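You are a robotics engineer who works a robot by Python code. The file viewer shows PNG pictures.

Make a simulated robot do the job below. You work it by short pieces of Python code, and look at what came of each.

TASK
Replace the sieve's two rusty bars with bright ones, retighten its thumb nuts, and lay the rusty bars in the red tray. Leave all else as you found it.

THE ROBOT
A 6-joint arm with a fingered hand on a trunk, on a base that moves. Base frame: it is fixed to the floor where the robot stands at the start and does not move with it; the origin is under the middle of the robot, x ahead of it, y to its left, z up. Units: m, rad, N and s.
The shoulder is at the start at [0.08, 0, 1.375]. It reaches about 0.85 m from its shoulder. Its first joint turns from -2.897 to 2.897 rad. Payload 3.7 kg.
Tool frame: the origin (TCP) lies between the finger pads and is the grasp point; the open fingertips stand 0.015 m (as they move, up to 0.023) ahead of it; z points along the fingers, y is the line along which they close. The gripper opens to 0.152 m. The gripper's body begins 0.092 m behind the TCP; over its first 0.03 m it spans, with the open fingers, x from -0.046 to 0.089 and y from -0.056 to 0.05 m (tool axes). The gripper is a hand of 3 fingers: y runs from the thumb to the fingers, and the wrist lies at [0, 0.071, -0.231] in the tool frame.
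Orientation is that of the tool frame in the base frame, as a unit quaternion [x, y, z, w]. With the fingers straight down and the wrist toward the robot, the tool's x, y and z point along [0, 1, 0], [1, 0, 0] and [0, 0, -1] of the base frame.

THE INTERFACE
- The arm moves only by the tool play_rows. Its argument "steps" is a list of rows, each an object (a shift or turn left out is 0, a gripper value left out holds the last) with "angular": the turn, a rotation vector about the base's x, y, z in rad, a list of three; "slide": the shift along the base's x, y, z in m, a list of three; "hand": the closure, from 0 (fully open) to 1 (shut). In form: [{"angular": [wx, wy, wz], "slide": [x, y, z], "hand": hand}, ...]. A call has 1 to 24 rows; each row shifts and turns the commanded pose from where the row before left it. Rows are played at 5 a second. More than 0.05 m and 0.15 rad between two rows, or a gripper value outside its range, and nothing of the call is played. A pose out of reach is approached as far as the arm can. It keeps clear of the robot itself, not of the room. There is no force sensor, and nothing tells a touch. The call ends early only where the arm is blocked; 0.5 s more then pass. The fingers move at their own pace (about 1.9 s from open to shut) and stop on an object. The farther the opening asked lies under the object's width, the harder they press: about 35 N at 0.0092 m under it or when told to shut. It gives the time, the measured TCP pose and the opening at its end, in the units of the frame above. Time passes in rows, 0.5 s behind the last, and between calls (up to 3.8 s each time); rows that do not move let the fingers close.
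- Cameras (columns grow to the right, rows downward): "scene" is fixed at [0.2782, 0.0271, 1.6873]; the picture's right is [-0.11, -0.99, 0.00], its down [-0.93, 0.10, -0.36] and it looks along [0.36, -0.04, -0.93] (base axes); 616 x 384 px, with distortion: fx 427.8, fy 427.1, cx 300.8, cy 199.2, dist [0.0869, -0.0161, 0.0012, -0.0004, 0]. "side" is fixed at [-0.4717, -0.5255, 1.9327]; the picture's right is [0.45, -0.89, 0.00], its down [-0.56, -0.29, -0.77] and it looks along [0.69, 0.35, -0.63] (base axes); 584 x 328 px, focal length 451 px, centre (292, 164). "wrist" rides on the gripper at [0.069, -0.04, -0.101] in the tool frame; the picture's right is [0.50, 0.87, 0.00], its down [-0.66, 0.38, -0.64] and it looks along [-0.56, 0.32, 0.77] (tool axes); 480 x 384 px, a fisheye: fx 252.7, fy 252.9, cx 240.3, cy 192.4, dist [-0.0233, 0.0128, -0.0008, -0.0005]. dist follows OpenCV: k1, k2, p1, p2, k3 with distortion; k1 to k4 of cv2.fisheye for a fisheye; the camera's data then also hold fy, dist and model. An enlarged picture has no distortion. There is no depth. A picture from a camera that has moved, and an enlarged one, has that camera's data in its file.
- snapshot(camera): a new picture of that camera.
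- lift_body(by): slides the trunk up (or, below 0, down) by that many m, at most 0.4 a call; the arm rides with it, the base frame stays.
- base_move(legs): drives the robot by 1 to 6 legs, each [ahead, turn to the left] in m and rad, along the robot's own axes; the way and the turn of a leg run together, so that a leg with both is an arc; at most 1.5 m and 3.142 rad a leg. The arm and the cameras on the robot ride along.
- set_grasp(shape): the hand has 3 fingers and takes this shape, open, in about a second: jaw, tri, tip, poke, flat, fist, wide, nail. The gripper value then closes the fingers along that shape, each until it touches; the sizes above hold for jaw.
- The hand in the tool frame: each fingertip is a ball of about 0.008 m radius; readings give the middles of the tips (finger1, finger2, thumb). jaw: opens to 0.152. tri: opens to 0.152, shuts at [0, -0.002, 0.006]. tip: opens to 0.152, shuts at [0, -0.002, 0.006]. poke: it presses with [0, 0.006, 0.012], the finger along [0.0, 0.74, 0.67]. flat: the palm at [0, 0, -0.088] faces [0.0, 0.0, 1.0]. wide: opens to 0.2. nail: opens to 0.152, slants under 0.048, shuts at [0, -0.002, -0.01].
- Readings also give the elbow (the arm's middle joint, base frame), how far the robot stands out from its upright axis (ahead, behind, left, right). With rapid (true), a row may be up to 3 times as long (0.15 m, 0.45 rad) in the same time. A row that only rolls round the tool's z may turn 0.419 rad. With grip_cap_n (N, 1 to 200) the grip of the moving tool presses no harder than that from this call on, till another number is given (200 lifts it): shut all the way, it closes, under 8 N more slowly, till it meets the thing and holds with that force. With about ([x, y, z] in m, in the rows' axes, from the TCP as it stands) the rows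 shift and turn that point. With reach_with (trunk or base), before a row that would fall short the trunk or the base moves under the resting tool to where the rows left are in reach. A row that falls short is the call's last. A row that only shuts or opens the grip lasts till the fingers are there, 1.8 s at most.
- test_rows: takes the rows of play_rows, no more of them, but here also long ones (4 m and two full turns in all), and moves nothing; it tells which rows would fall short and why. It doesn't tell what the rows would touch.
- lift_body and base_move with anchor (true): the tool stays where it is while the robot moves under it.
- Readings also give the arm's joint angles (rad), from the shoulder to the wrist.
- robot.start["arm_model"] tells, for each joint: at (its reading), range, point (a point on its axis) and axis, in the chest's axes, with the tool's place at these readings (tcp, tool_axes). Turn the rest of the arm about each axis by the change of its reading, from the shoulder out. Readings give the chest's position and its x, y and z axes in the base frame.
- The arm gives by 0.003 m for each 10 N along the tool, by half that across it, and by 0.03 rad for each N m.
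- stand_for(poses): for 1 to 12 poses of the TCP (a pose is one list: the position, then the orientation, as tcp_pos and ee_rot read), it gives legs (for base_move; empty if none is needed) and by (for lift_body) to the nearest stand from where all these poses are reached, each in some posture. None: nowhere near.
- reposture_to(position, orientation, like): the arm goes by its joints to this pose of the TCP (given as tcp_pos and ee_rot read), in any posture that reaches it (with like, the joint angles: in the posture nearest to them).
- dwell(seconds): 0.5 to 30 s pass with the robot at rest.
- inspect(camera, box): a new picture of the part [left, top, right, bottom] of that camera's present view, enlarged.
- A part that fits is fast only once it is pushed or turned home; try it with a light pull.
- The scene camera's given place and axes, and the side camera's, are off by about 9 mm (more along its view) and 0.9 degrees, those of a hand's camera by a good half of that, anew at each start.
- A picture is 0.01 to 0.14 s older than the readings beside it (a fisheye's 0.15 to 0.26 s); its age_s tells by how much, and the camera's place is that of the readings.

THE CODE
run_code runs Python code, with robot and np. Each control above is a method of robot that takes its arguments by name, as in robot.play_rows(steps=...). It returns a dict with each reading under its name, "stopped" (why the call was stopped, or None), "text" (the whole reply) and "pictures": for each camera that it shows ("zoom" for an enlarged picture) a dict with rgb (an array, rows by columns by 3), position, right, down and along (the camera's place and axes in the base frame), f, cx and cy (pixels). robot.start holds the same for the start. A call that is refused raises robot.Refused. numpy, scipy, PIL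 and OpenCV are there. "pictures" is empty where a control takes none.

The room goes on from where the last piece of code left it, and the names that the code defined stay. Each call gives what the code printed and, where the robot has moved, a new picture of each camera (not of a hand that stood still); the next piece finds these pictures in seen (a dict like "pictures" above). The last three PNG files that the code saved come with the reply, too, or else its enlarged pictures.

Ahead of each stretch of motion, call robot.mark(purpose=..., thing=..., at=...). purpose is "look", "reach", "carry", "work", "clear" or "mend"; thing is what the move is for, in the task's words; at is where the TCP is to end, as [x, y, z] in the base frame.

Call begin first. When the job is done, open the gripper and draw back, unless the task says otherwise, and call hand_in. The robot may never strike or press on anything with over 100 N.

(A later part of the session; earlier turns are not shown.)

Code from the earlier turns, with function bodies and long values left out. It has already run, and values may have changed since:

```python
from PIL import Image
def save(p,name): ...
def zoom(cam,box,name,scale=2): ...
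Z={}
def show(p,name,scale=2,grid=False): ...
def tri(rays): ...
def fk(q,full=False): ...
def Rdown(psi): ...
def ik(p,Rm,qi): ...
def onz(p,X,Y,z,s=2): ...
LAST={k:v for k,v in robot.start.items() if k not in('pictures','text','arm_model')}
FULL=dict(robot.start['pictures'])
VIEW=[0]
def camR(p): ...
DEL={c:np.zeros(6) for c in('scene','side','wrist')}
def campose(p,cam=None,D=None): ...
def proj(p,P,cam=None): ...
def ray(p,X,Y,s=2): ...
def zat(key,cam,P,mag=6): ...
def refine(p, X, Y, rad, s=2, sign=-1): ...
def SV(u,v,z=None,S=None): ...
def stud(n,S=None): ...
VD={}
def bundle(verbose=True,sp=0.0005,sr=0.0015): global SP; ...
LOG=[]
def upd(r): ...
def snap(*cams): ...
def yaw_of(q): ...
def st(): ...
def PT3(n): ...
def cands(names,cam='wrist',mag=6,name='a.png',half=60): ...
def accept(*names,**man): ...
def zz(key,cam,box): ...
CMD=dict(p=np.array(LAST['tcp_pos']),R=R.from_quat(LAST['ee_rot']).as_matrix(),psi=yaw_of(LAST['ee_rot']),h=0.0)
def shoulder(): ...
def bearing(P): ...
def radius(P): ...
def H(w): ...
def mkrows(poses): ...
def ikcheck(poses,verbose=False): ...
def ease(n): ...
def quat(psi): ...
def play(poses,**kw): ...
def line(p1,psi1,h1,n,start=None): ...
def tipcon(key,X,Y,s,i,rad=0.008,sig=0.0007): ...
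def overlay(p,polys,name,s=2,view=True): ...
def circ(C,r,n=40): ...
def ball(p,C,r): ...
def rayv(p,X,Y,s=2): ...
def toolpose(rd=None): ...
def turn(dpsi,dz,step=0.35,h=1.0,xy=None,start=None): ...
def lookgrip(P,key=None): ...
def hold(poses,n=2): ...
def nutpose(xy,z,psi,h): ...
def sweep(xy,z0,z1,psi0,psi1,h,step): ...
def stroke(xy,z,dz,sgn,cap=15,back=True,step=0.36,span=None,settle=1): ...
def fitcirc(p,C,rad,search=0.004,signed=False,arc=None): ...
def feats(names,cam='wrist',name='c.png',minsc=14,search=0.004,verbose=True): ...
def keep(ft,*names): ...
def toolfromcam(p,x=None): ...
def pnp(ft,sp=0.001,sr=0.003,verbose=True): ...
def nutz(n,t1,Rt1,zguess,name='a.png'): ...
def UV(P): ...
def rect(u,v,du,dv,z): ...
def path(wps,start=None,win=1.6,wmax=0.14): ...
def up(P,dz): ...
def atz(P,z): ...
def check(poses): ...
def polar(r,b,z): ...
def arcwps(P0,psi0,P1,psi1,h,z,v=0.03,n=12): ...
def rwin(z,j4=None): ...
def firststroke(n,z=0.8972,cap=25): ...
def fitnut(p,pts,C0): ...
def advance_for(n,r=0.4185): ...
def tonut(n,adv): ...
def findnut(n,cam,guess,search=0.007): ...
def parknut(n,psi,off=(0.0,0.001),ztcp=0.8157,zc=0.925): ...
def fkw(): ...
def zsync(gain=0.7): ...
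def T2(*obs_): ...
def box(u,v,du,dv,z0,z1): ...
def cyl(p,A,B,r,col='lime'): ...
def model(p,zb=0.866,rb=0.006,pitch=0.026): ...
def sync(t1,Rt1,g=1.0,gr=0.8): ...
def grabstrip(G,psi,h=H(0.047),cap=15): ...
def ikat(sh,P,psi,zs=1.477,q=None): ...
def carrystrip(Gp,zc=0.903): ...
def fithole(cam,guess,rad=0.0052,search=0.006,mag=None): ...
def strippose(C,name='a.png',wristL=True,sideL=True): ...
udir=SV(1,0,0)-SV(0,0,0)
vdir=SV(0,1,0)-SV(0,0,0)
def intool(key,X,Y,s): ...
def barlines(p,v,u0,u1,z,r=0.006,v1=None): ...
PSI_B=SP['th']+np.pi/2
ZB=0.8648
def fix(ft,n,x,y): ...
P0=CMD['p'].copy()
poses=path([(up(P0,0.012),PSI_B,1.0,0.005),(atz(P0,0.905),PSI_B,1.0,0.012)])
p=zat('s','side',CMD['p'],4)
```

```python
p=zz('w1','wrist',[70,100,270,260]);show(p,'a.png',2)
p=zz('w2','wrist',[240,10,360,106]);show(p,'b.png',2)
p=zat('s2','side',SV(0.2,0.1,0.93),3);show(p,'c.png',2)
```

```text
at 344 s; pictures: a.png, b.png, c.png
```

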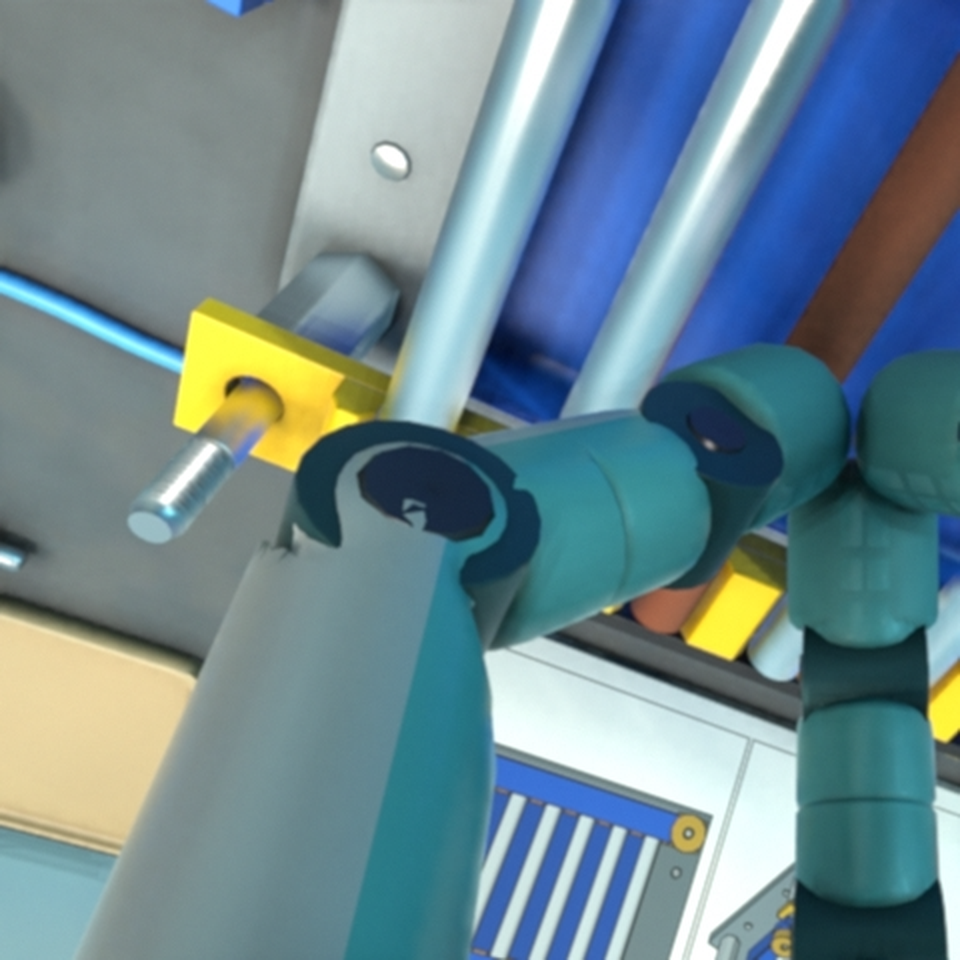

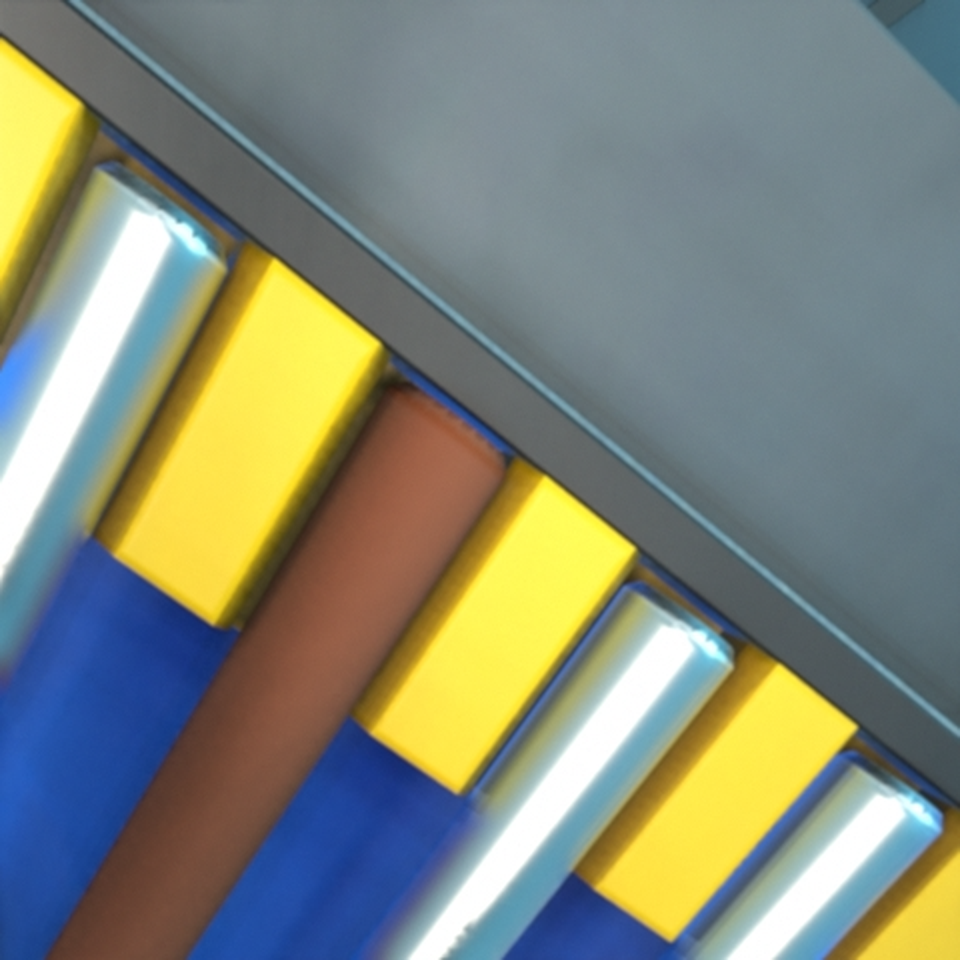

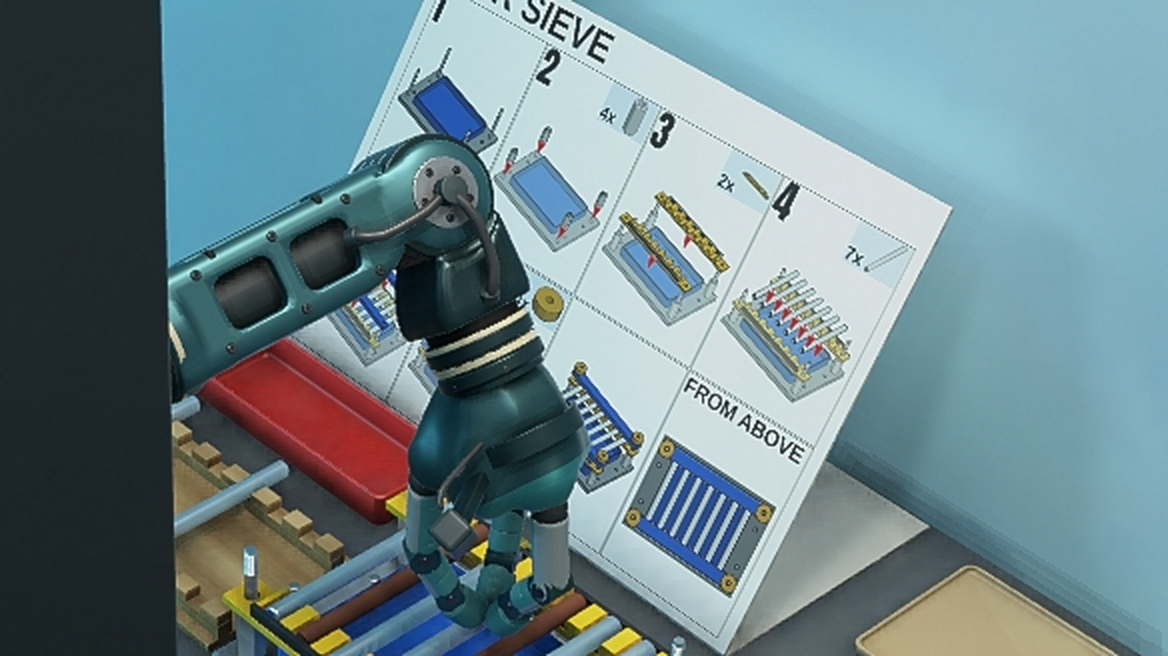

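```python
p=Z['w1'];print(p['f'],p['rgb'].shape)
t0,Rt0=toolfromcam(FULL['wrist'])
def toolray(p,x,y):
    o,d=ray(p,x,y,1);return (o-t0)@Rt0,d@Rt0
for nm,(x,y),off in [('dip',(716,430),0.008),('pip',(425,493),0.011)]:
    o,d=toolray(p,x/2,y/2)
    for f in (off-0.002,off,off+0.002):
        s=(f-o[0])/d[0];print(nm,f,(o+d*s)*1000)
# width of finger2's end link
for y in (560,760):
    o,d1=toolray(p,790/2,y/2);o,d2=toolray(p,938/2,y/2)
    print(np.linalg.norm(d1-d2)*np.linalg.norm(o-np.array([-0.012,0.007,0.0]))*1000)
q=zat('s3','side',CMD['p']+[0,0,0.015],6);show(q,'a.png',2)
q2=zz('w3','wrist',[190,120,310,216]);show(q2,'b.png',2)
ft=feats(['NL','NR','FL','FR','scrFL','scrFR','scrNL','scrNR'])
```

```text
488.2 (480, 480, 3)
dip 0.006 [  6.     -23.9281 -11.1102]
dip 0.008 [  8.     -24.5582 -14.2437]
dip 0.01 [ 10.     -25.1883 -17.3772]
pip 0.009 [  9.     -47.2253 -41.7021]
pip 0.011 [ 11.     -47.0498 -43.9025]
pip 0.013 [ 13.     -46.8743 -46.1029]
20.73304401858255
20.255247881935997
at 344 s; pictures: a.png, b.png, c.png
```

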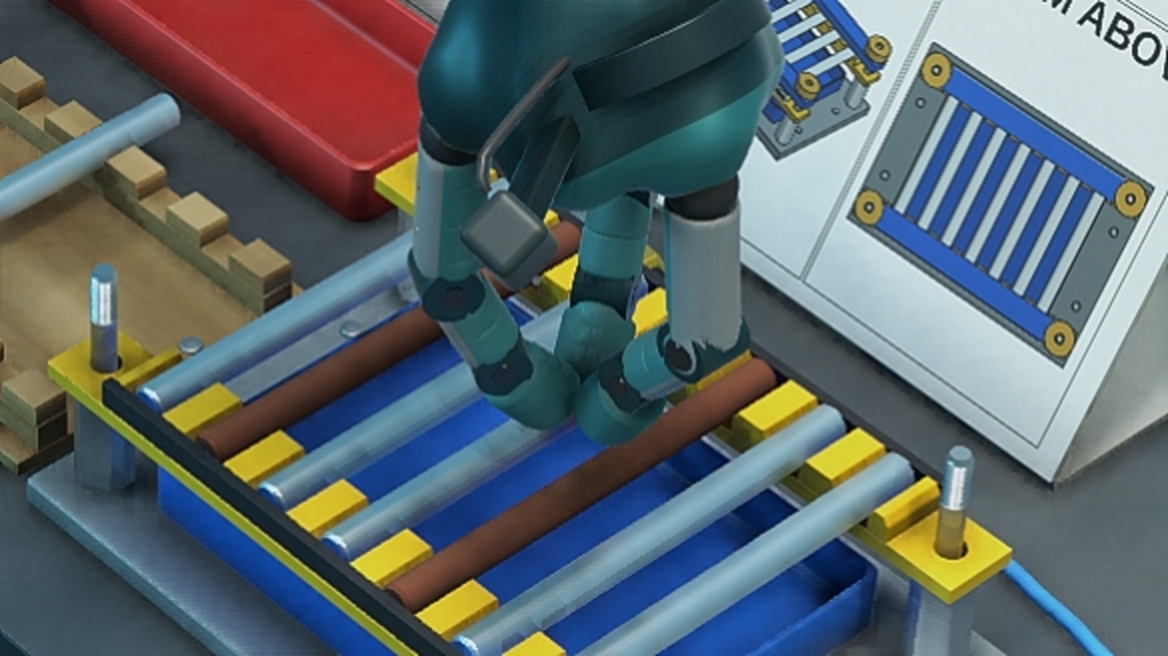

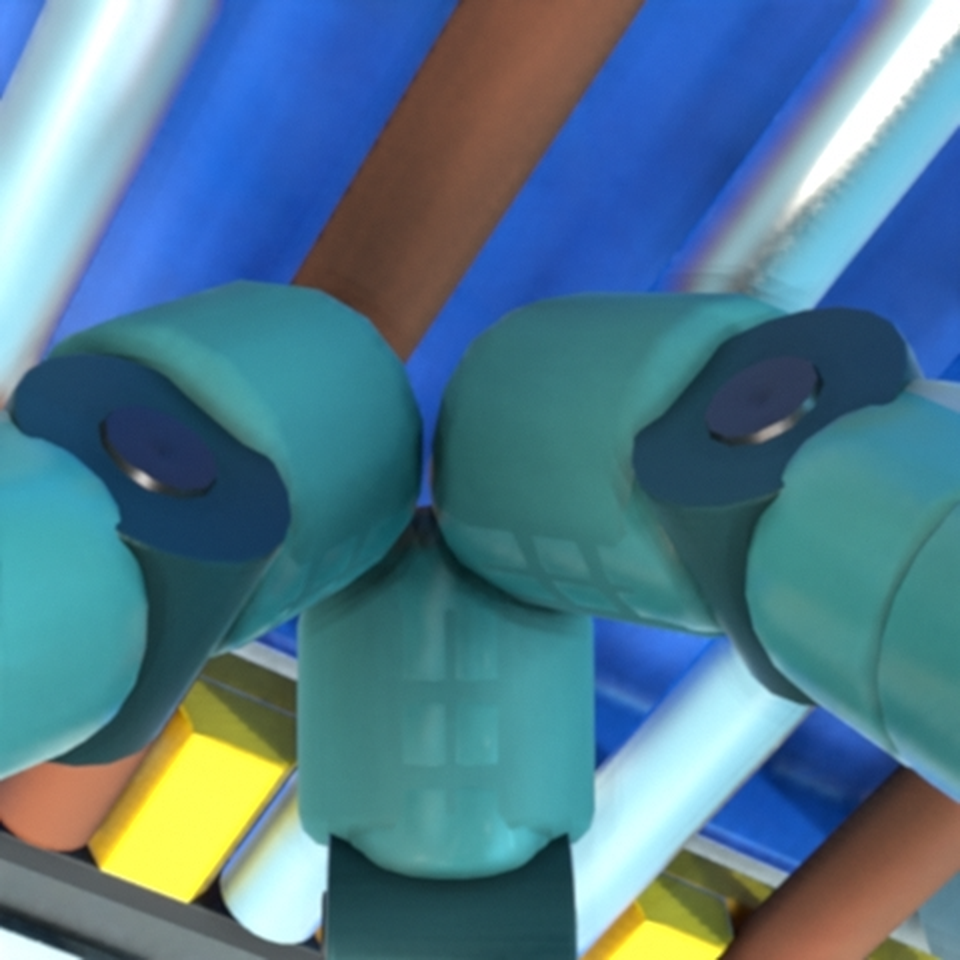

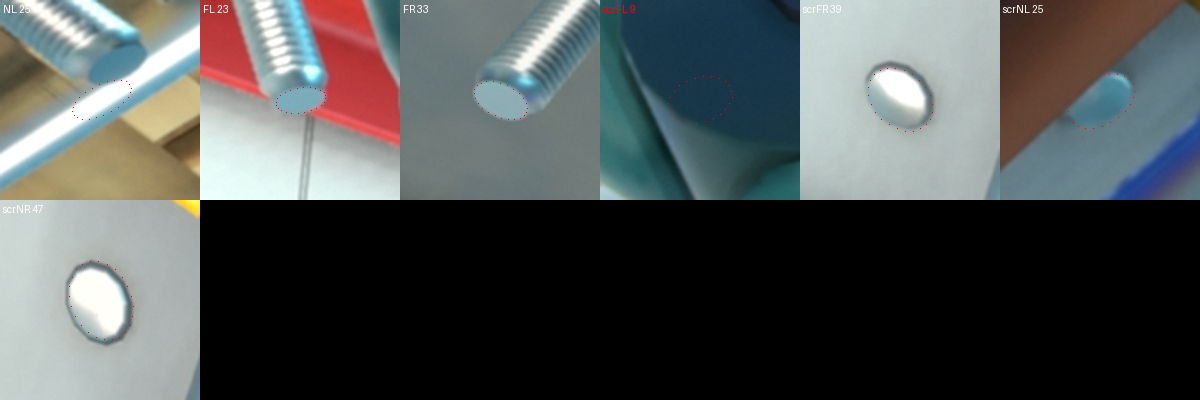

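```python
fix(ft,'NL',117,64)
ft.pop('scrNL',None)
t1,Rt1=pnp(ft)
print(UV(t1),UV(CMD['p']),Rt1[:,2]@udir,Rt1[:,2]@vdir)
F=FULL['wrist']
polys=[]
for v in (-0.054,-0.027,0.0): polys+=barlines(Z['w2'],v,-0.073,0.073,ZB)
overlay(Z['w2'],polys,'a.png',2)
polys=[]
for v in (-0.054,-0.027,0.0): polys+=barlines(Z['w3'],v,-0.073,0.073,ZB)
overlay(Z['w3'],polys,'b.png',2)
print(Z['w2']['view'],VIEW)
```

```text
pnp tcp [ 0.6065 -0.1168  0.905 ] cam-only [ 0.6052 -0.1156  0.9048] cmd [ 0.607  -0.1165  0.905 ] z [-0.0039 -0.0009 -1.    ] yaw 67.48 ['NL', 'FL', 'FR', 'scrFR', 'scrNR']
[-0.0004 -0.0225  0.905 ] [-0.    -0.022  0.905] -0.0032828510221995046 -0.0023502087734719036
108 [108]
at 344 s; pictures: a.png, b.png
```

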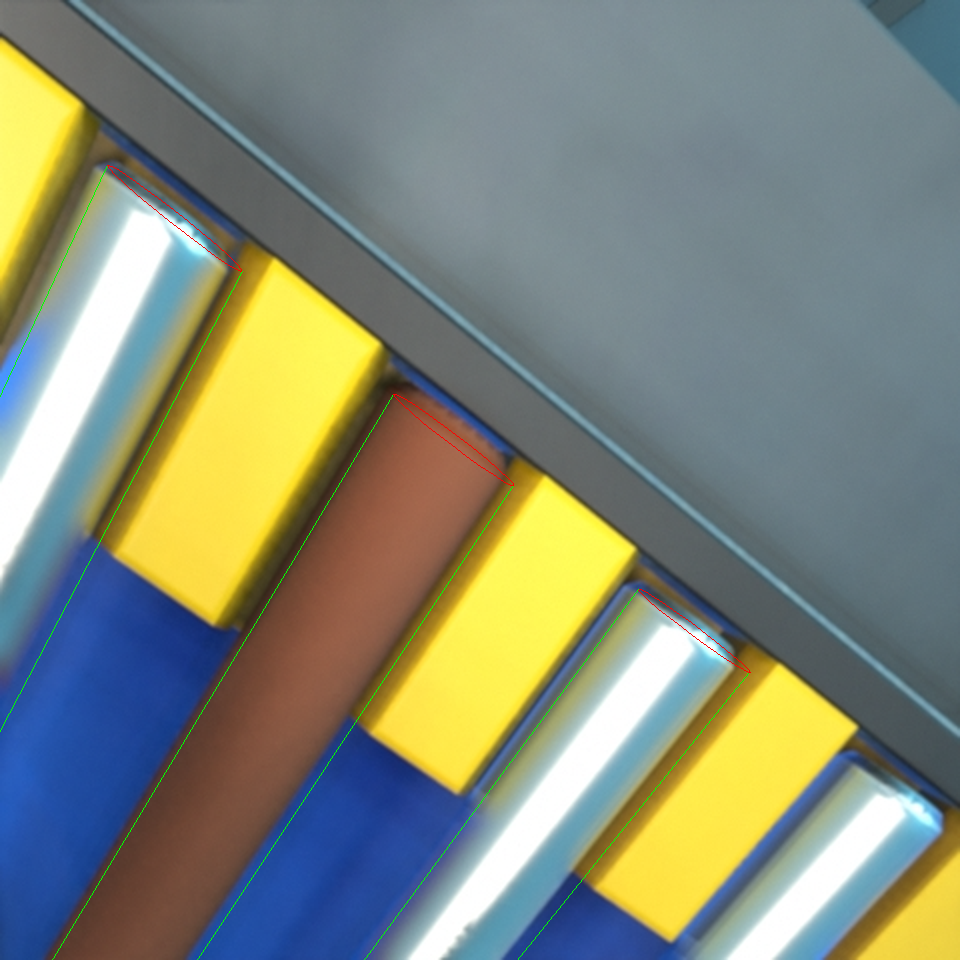

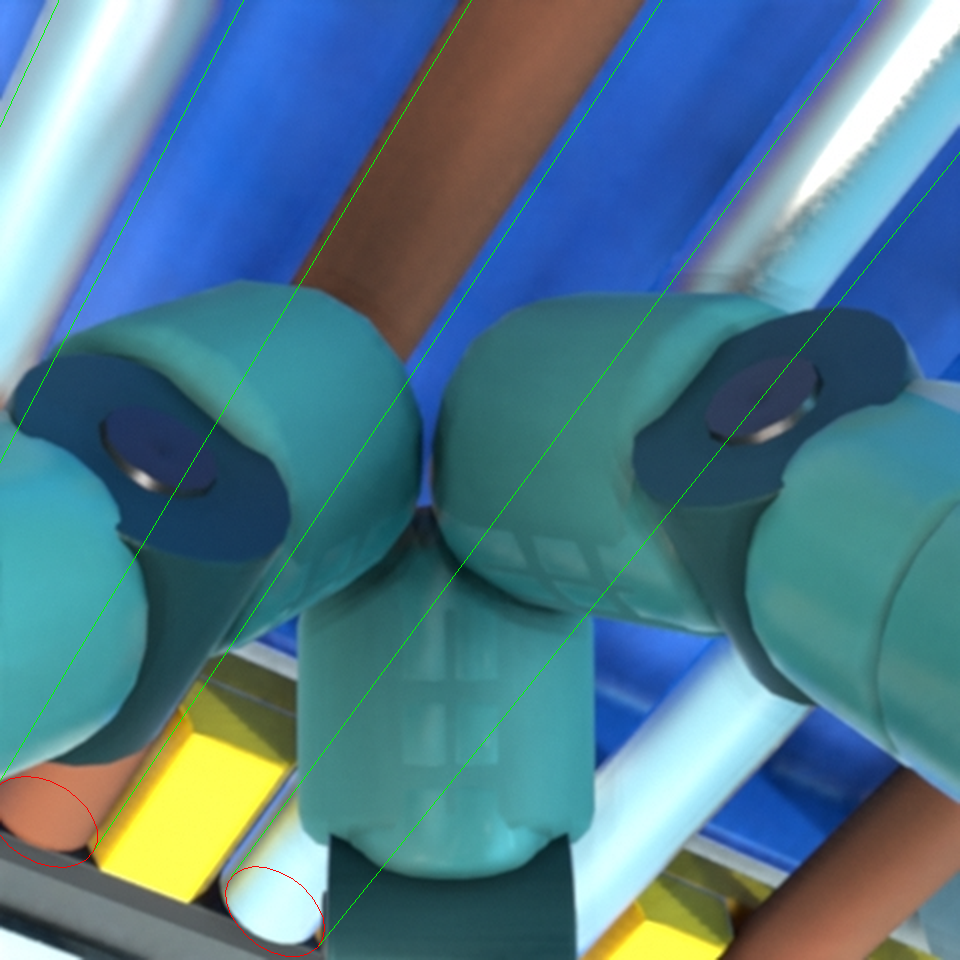

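```python
HB=H(0.0198)
G=SV(0,-0.0225,0.8703)
robot.mark(purpose='mend',thing='right rusty bar',at=[float(x) for x in G])
poses=path([(atz(G,0.893),PSI_B,HB,0.008),(atz(G,0.880),PSI_B,HB,0.010),(G,PSI_B,HB,0.004)])
check(poses);play(hold(poses,1),grip_cap_n=20)
st()
snap('wrist');ft=feats(['NL','NR','FL','FR','scrFL','scrFR','scrNL','scrNR'])
show(FULL['wrist'],'a.png',2)
```

```text
t 346.2 tcp [0.6054, -0.1201, 0.8718] yaw 67.5 z [ 0.0012 -0.0043 -1.    ] w 0.0194 
  tips [[0.0166, 0.0088, 0.0063], [-0.0166, 0.0088, 0.0059], [0.0001, -0.0166, 0.006]] q [1.222, 0.113, 0.0, 1.44, -0.702, -1.492, -1.641] chest [0.2783, 0.0537, 1.4752]
at 346 s; pictures: scene, wrist, side, c.png, a.png
```

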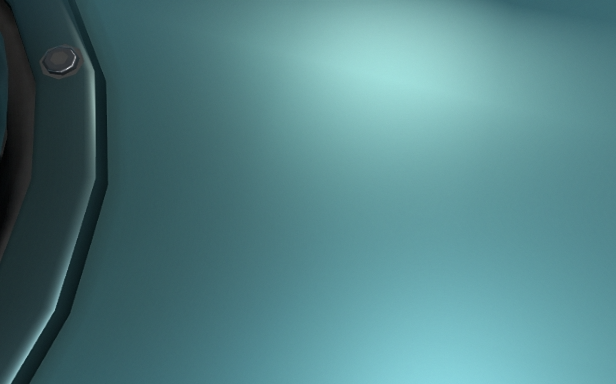

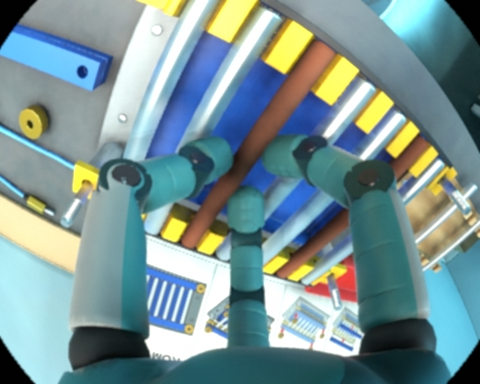

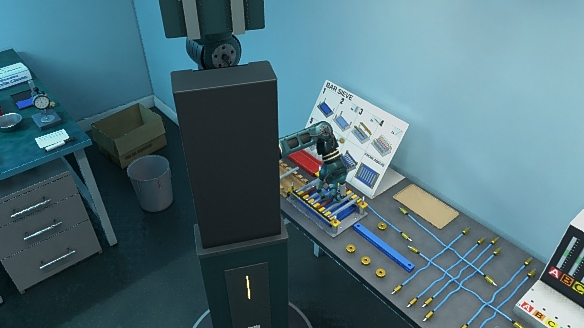

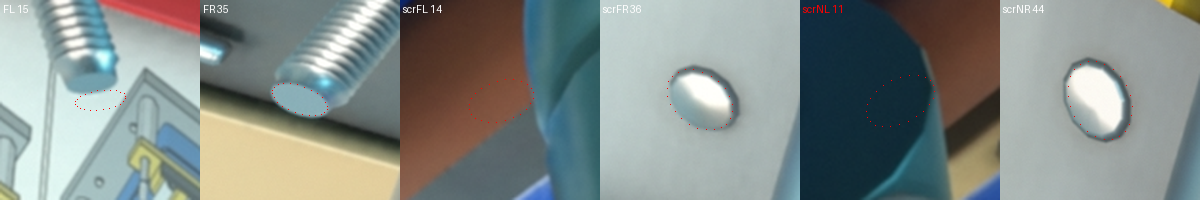

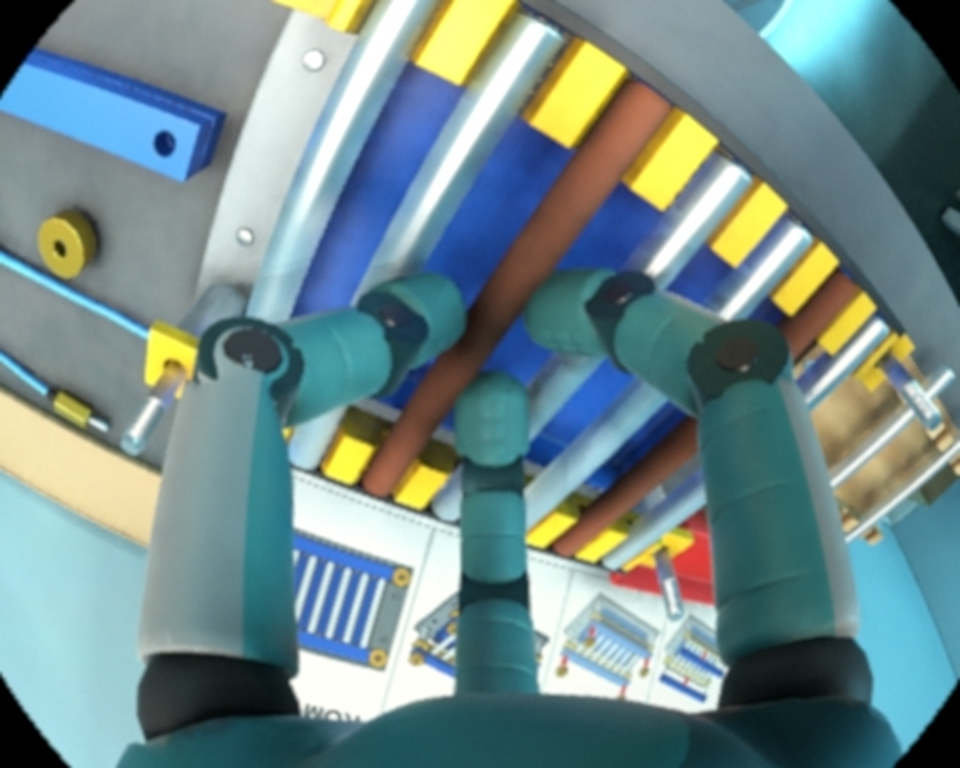

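```python
fix(ft,'FL',93,82);ft.pop('scrFL',None)
t1,Rt1=pnp(ft);print(UV(t1),UV(CMD['p']))
q2=zz('w3','wrist',[190,110,310,230])
polys=[]
for v in (-0.054,-0.027,0.0): polys+=barlines(q2,v,-0.073,0.073,ZB)
t=np.linspace(0,2*np.pi,40);o,Rc=campose(q2)
for tp in LAST['fingertips']:
    C=t1+Rt1@np.array(tp);d=(C-o)/np.linalg.norm(C-o);a=np.cross(d,[0,0,1]);a/=np.linalg.norm(a);b=np.cross(d,a)
    polys.append(([C+0.008*(np.cos(x)*a+np.sin(x)*b) for x in t],'yellow'));print(UV(C))
overlay(q2,polys,'a.png',2)
q=zat('s3','side',CMD['p']+[0,0,0.01],6);show(q,'b.png',2)
```

```text
pnp tcp [ 0.6069 -0.1178  0.8713] cam-only [ 0.6053 -0.119   0.8707] cmd [ 0.6069 -0.117   0.8703] z [-0.0043 -0.0001 -1.    ] yaw 67.53 ['FL', 'FR', 'scrFR', 'scrNR']
[ 0.0004 -0.0232  0.8713] [ 0.     -0.0225  0.8703]
[-0.0163 -0.0145  0.8651]
[ 0.0169 -0.0144  0.8654]
[ 0.0003 -0.0399  0.8654]
at 346 s; pictures: a.png, b.png
```

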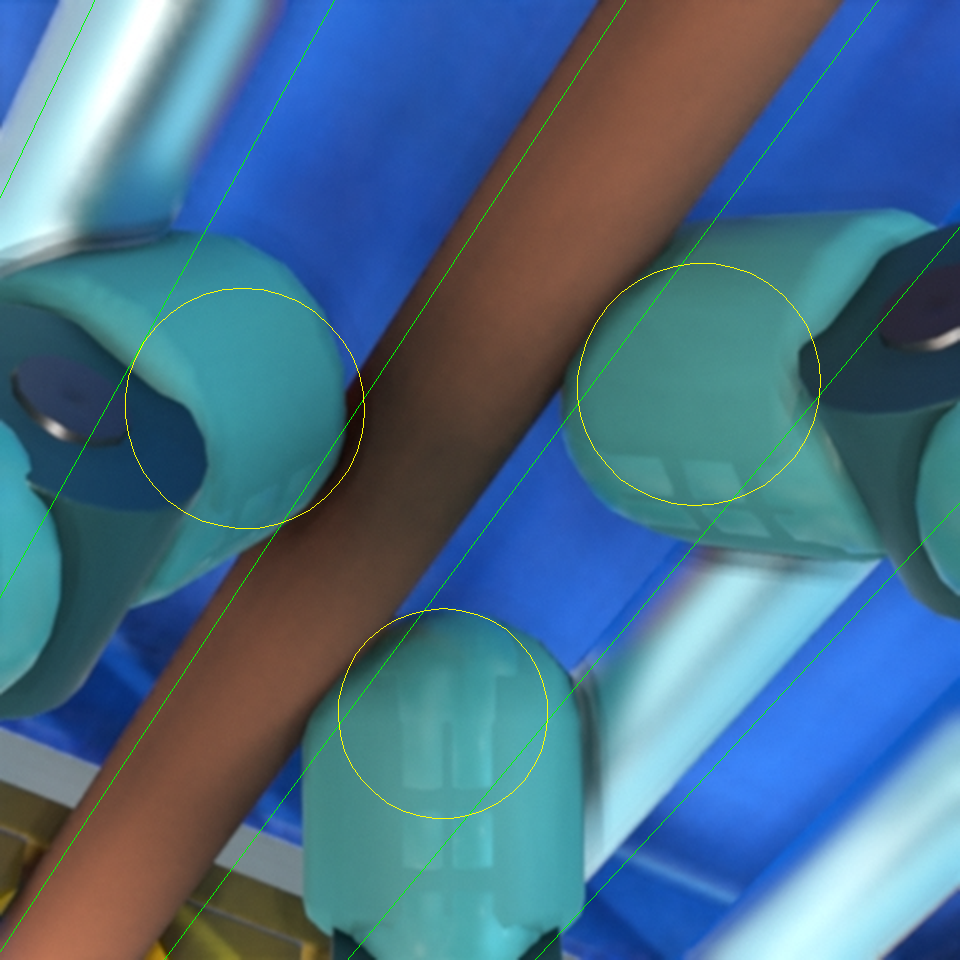

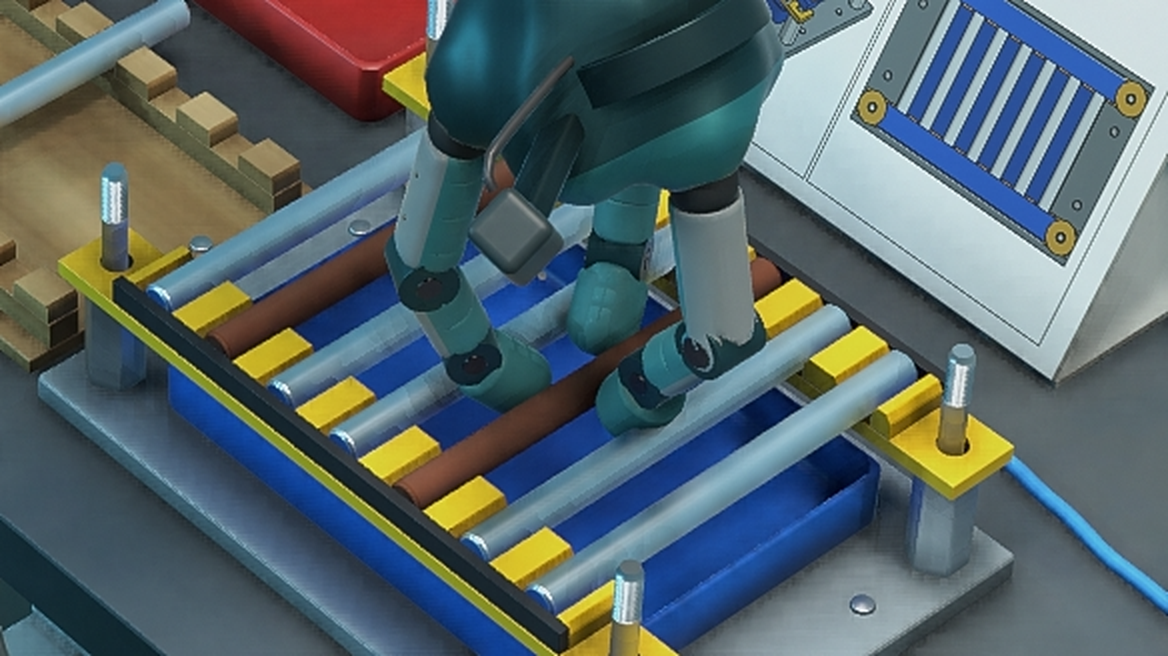

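```python
polys=[]
for v in (-0.054,-0.027,0.0): polys+=barlines(q,v,-0.073,0.073,ZB)
o,Rc=campose(q)
for tp in LAST['fingertips']:
    C=t1+Rt1@np.array(tp);d=(C-o)/np.linalg.norm(C-o);a=np.cross(d,[0,0,1]);a/=np.linalg.norm(a);b=np.cross(d,a)
    polys.append(([C+0.008*(np.cos(x)*a+np.sin(x)*b) for x in t],'yellow'))
overlay(q,polys,'t.png',4)
Image.open('t.png').crop((700,500,1700,1200)).save('a.png')
```

```text
at 346 s; pictures: a.png
```

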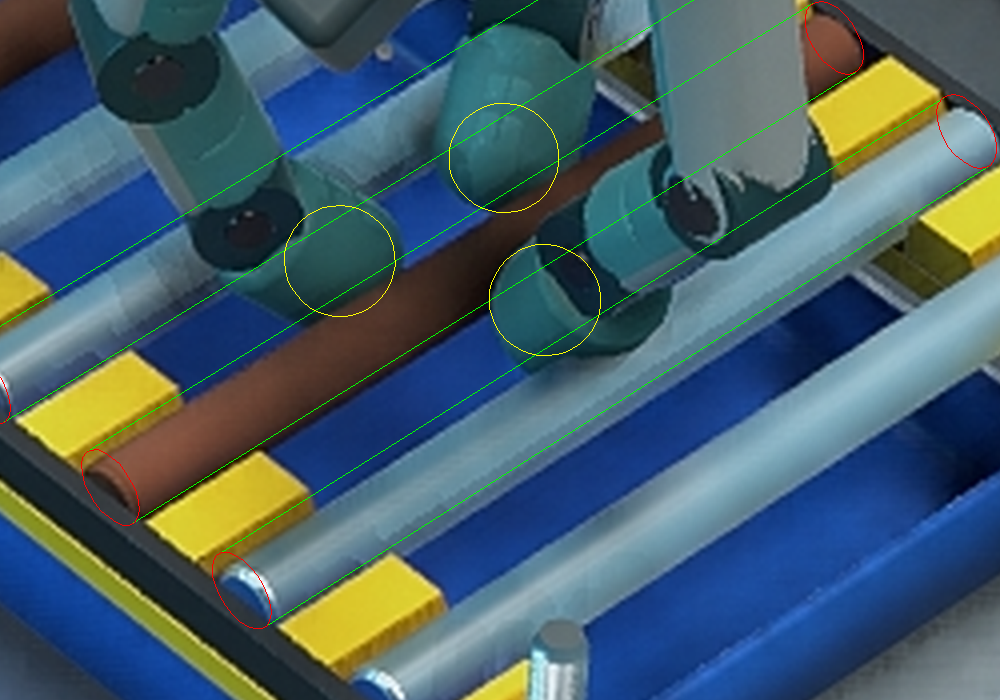

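```python
from scipy.ndimage import map_coordinates
def baredges(p,v,z,us,view=True,red=True):
    vk=(p['cam'],p['view']);old=DEL[p['cam']]
    if view and vk in VD: DEL[p['cam']]=old+VD[vk]
    o,Rc=campose(p);img=np.asarray(p['rgb']).astype(float);out=[]
    for u in us:
        C=SV(u,v,z);d=C-o;n=np.cross(udir,d);n/=np.linalg.norm(n);n*=np.sign(n@vdir)
        s=np.linspace(-0.011,0.011,221);prof=0
        for du in np.linspace(-0.002,0.002,9):
            uv=proj(p,C+du*udir+s[:,None]*n)
            c=np.array([map_coordinates(img[:,:,k],[uv[:,1]-0.5,uv[:,0]-0.5],order=1) for k in range(3)])
            prof=prof+(c[0]-c[2])
        g=np.gradient(prof/9);from scipy.ndimage import gaussian_filter1d as gf;g=gf(g,3)
        a=s[np.argmax(g[:100])];b=s[121+np.argmin(g[121:])]
        print(p['cam'],'u',u,'edges',round(a*1000,1),round(b*1000,1),'dia',round((b-a)*1000,1),'off',round((a+b)*500,1),'n(v,z)',round(n@vdir,2),round(n[2],2))
    DEL[p['cam']]=old
baredges(q,-0.027,ZB,[-0.05,-0.045,-0.04,-0.035,-0.03])
q4=zz('w4','wrist',[215,40,335,160]);baredges(q4,-0.027,ZB,[-0.05,-0.045,-0.04,-0.035,-0.03])
baredges(Z['w3'],-0.027,ZB,[-0.03,-0.025,0.005])
qq=zat('s5','side',SV(-0.04,0.054,ZB),6);baredges(qq,0.054,ZB,[-0.05,-0.045,-0.04,-0.035,-0.03])
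show(q4,'a.png',2)
```

```text
side u -0.05 edges -4.4 4.4 dia 8.8 off -0.0 n(v,z) 0.81 0.59
side u -0.045 edges -7.4 4.4 dia 11.8 off -1.5 n(v,z) 0.81 0.59
side u -0.04 edges -7.4 4.4 dia 11.8 off -1.5 n(v,z) 0.81 0.59
side u -0.035 edges -7.3 4.3 dia 11.6 off -1.5 n(v,z) 0.81 0.59
side u -0.03 edges -7.4 4.4 dia 11.8 off -1.5 n(v,z) 0.81 0.59
wrist u -0.05 edges -7.3 4.5 dia 11.8 off -1.4 n(v,z) 0.94 0.33
wrist u -0.045 edges -7.3 4.5 dia 11.8 off -1.4 n(v,z) 0.94 0.33
wrist u -0.04 edges -7.3 4.5 dia 11.8 off -1.4 n(v,z) 0.94 0.33
wrist u -0.035 edges -7.3 4.5 dia 11.8 off -1.4 n(v,z) 0.94 0.33
wrist u -0.03 edges -7.3 4.5 dia 11.8 off -1.4 n(v,z) 0.94 0.33
wrist u -0.03 edges -7.3 4.5 dia 11.8 off -1.4 n(v,z) 0.94 0.33
wrist u -0.025 edges -7.3 4.4 dia 11.7 off -1.4 n(v,z) 0.94 0.33
wrist u 0.005 edges -5.1 4.5 dia 9.6 off -0.3 n(v,z) 0.94 0.33
side u -0.05 edges -3.8 4.7 dia 8.5 off 0.4 n(v,z) 0.78 0.63
side u -0.045 edges -7.2 4.7 dia 11.9 off -1.3 n(v,z) 0.78 0.63
side u -0.04 edges -7.2 4.6 dia 11.8 off -1.3 n(v,z) 0.78 0.63
side u -0.035 edges -7.2 4.5 dia 11.7 off -1.4 n(v,z) 0.78 0.63
side u -0.03 edges -7.2 4.6 dia 11.8 off -1.3 n(v,z) 0.78 0.63
at 346 s; pictures: a.png
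```

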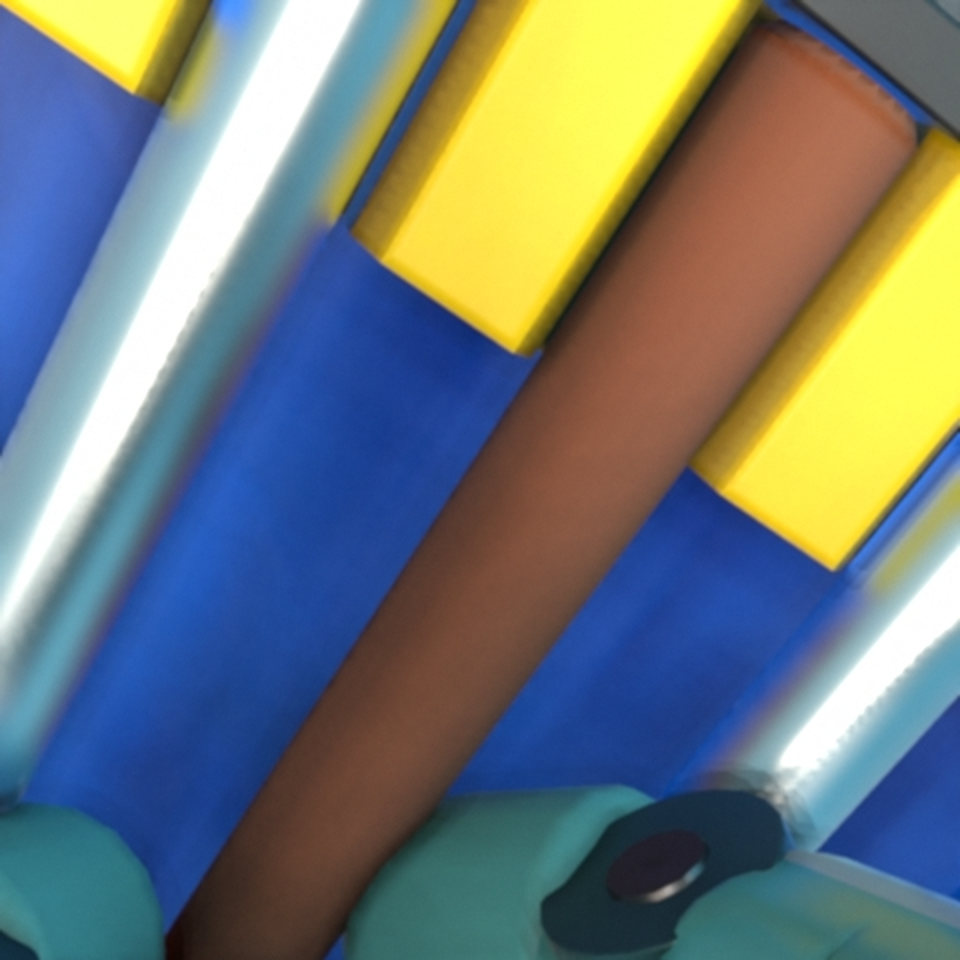

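```python
P0=CMD['p'].copy()
play(hold([(P0,PSI_B,1.0)],1),grip_cap_n=20)
st()
poses=[(up(P0,z),PSI_B,1.0) for z in (0.0015,0.003,0.005,0.007,0.009)]
play(poses,grip_cap_n=20)
st()
snap('wrist','side')
show(FULL['wrist'],'a.png',2)
q=zat('s3','side',CMD['p']+[0,0,0.0],6);show(q,'b.png',2)
```

```text
t 347.1 tcp [0.6049, -0.118, 0.8701] yaw 67.5 z [ 0.0012 -0.0043 -1.    ] w 0.0092 
  tips [[0.0106, 0.0061, 0.0082], [-0.0108, 0.0056, 0.0075], [-0.0004, -0.02, 0.0063]] q [1.22, 0.112, 0.0, 1.443, -0.698, -1.491, -1.639] chest [0.2799, 0.0554, 1.4754]
t 348.7 tcp [0.6058, -0.1178, 0.8782] yaw 67.4 z [-0.0004 -0.002  -1.    ] w 0.0108 
  tips [[0.0062, 0.0028, 0.0062], [-0.0049, 0.0035, 0.0051], [-0.0003, -0.0172, 0.0069]] q [1.218, 0.108, 0.0, 1.473, -0.7, -1.515, -1.655] chest [0.2793, 0.0538, 1.4754]
at 349 s; pictures: scene, wrist, side, a.png, b.png
```

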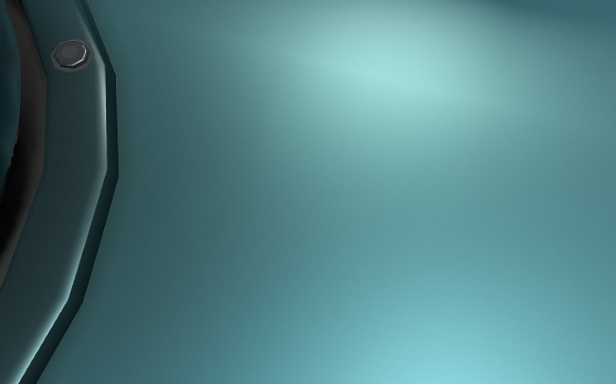

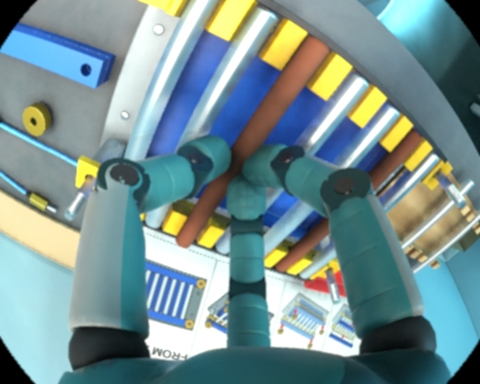

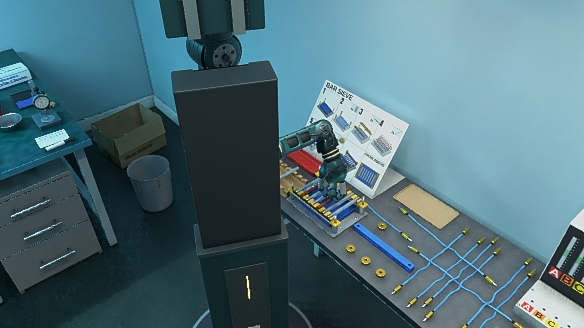

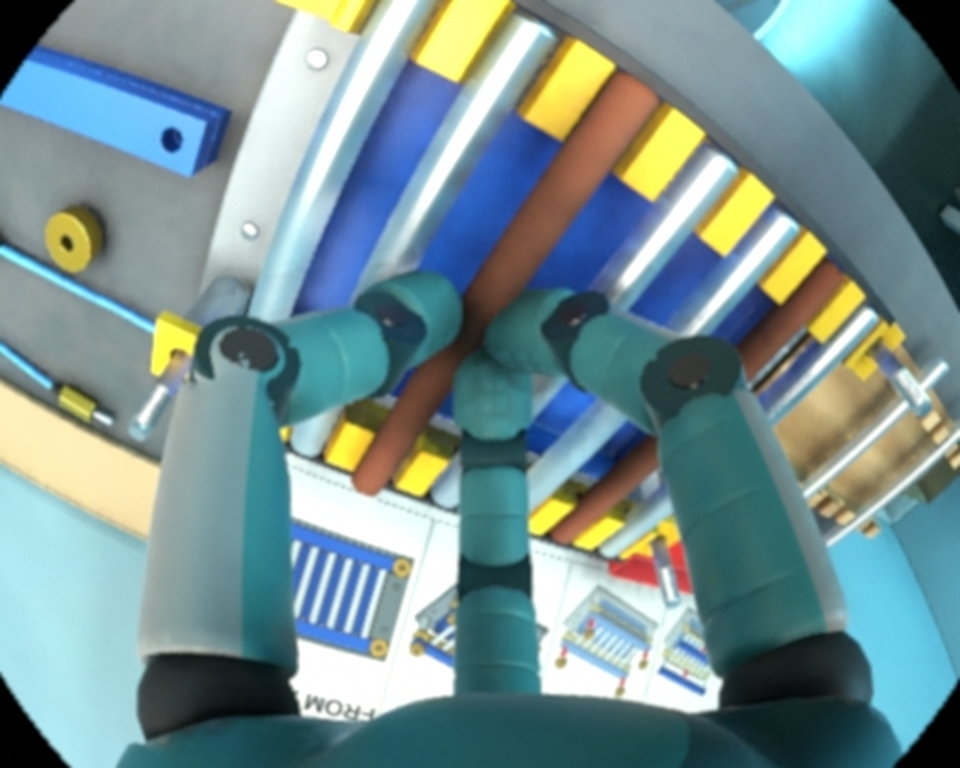

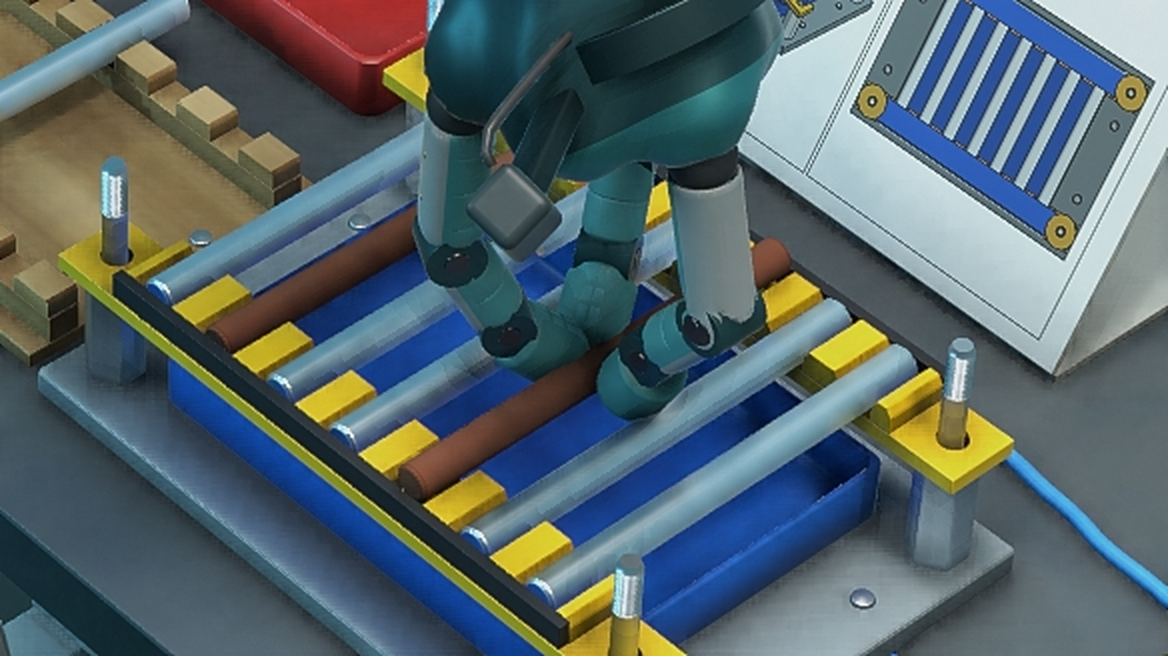

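```python
ft=feats(['NL','NR','FL','FR','scrFL','scrFR','scrNL','scrNR'])
q2=zz('w3','wrist',[190,110,310,230]);show(q2,'a.png',2)
baredges(q,-0.028,ZB+0.002,[-0.055,-0.05,-0.045,-0.04,-0.035,-0.03,-0.025])
polys=barlines(q,-0.028,-0.073,0.073,ZB-0.001)
overlay(q,polys,'t.png',4)
Image.open('t.png').crop((700,400,1700,1100)).save('b.png')
```

```text
side u -0.055 edges -5.6 5.6 dia 11.2 off 0.0 n(v,z) 0.81 0.59
side u -0.05 edges -5.8 5.7 dia 11.5 off -0.0 n(v,z) 0.81 0.59
side u -0.045 edges -6.1 5.7 dia 11.8 off -0.2 n(v,z) 0.81 0.59
side u -0.04 edges -6.1 5.7 dia 11.8 off -0.2 n(v,z) 0.81 0.59
side u -0.035 edges -6.0 5.7 dia 11.7 off -0.1 n(v,z) 0.81 0.59
side u -0.03 edges -6.1 5.7 dia 11.8 off -0.2 n(v,z) 0.81 0.59
side u -0.025 edges -6.0 5.7 dia 11.7 off -0.1 n(v,z) 0.81 0.59
at 349 s; pictures: c.png, a.png, b.png
```

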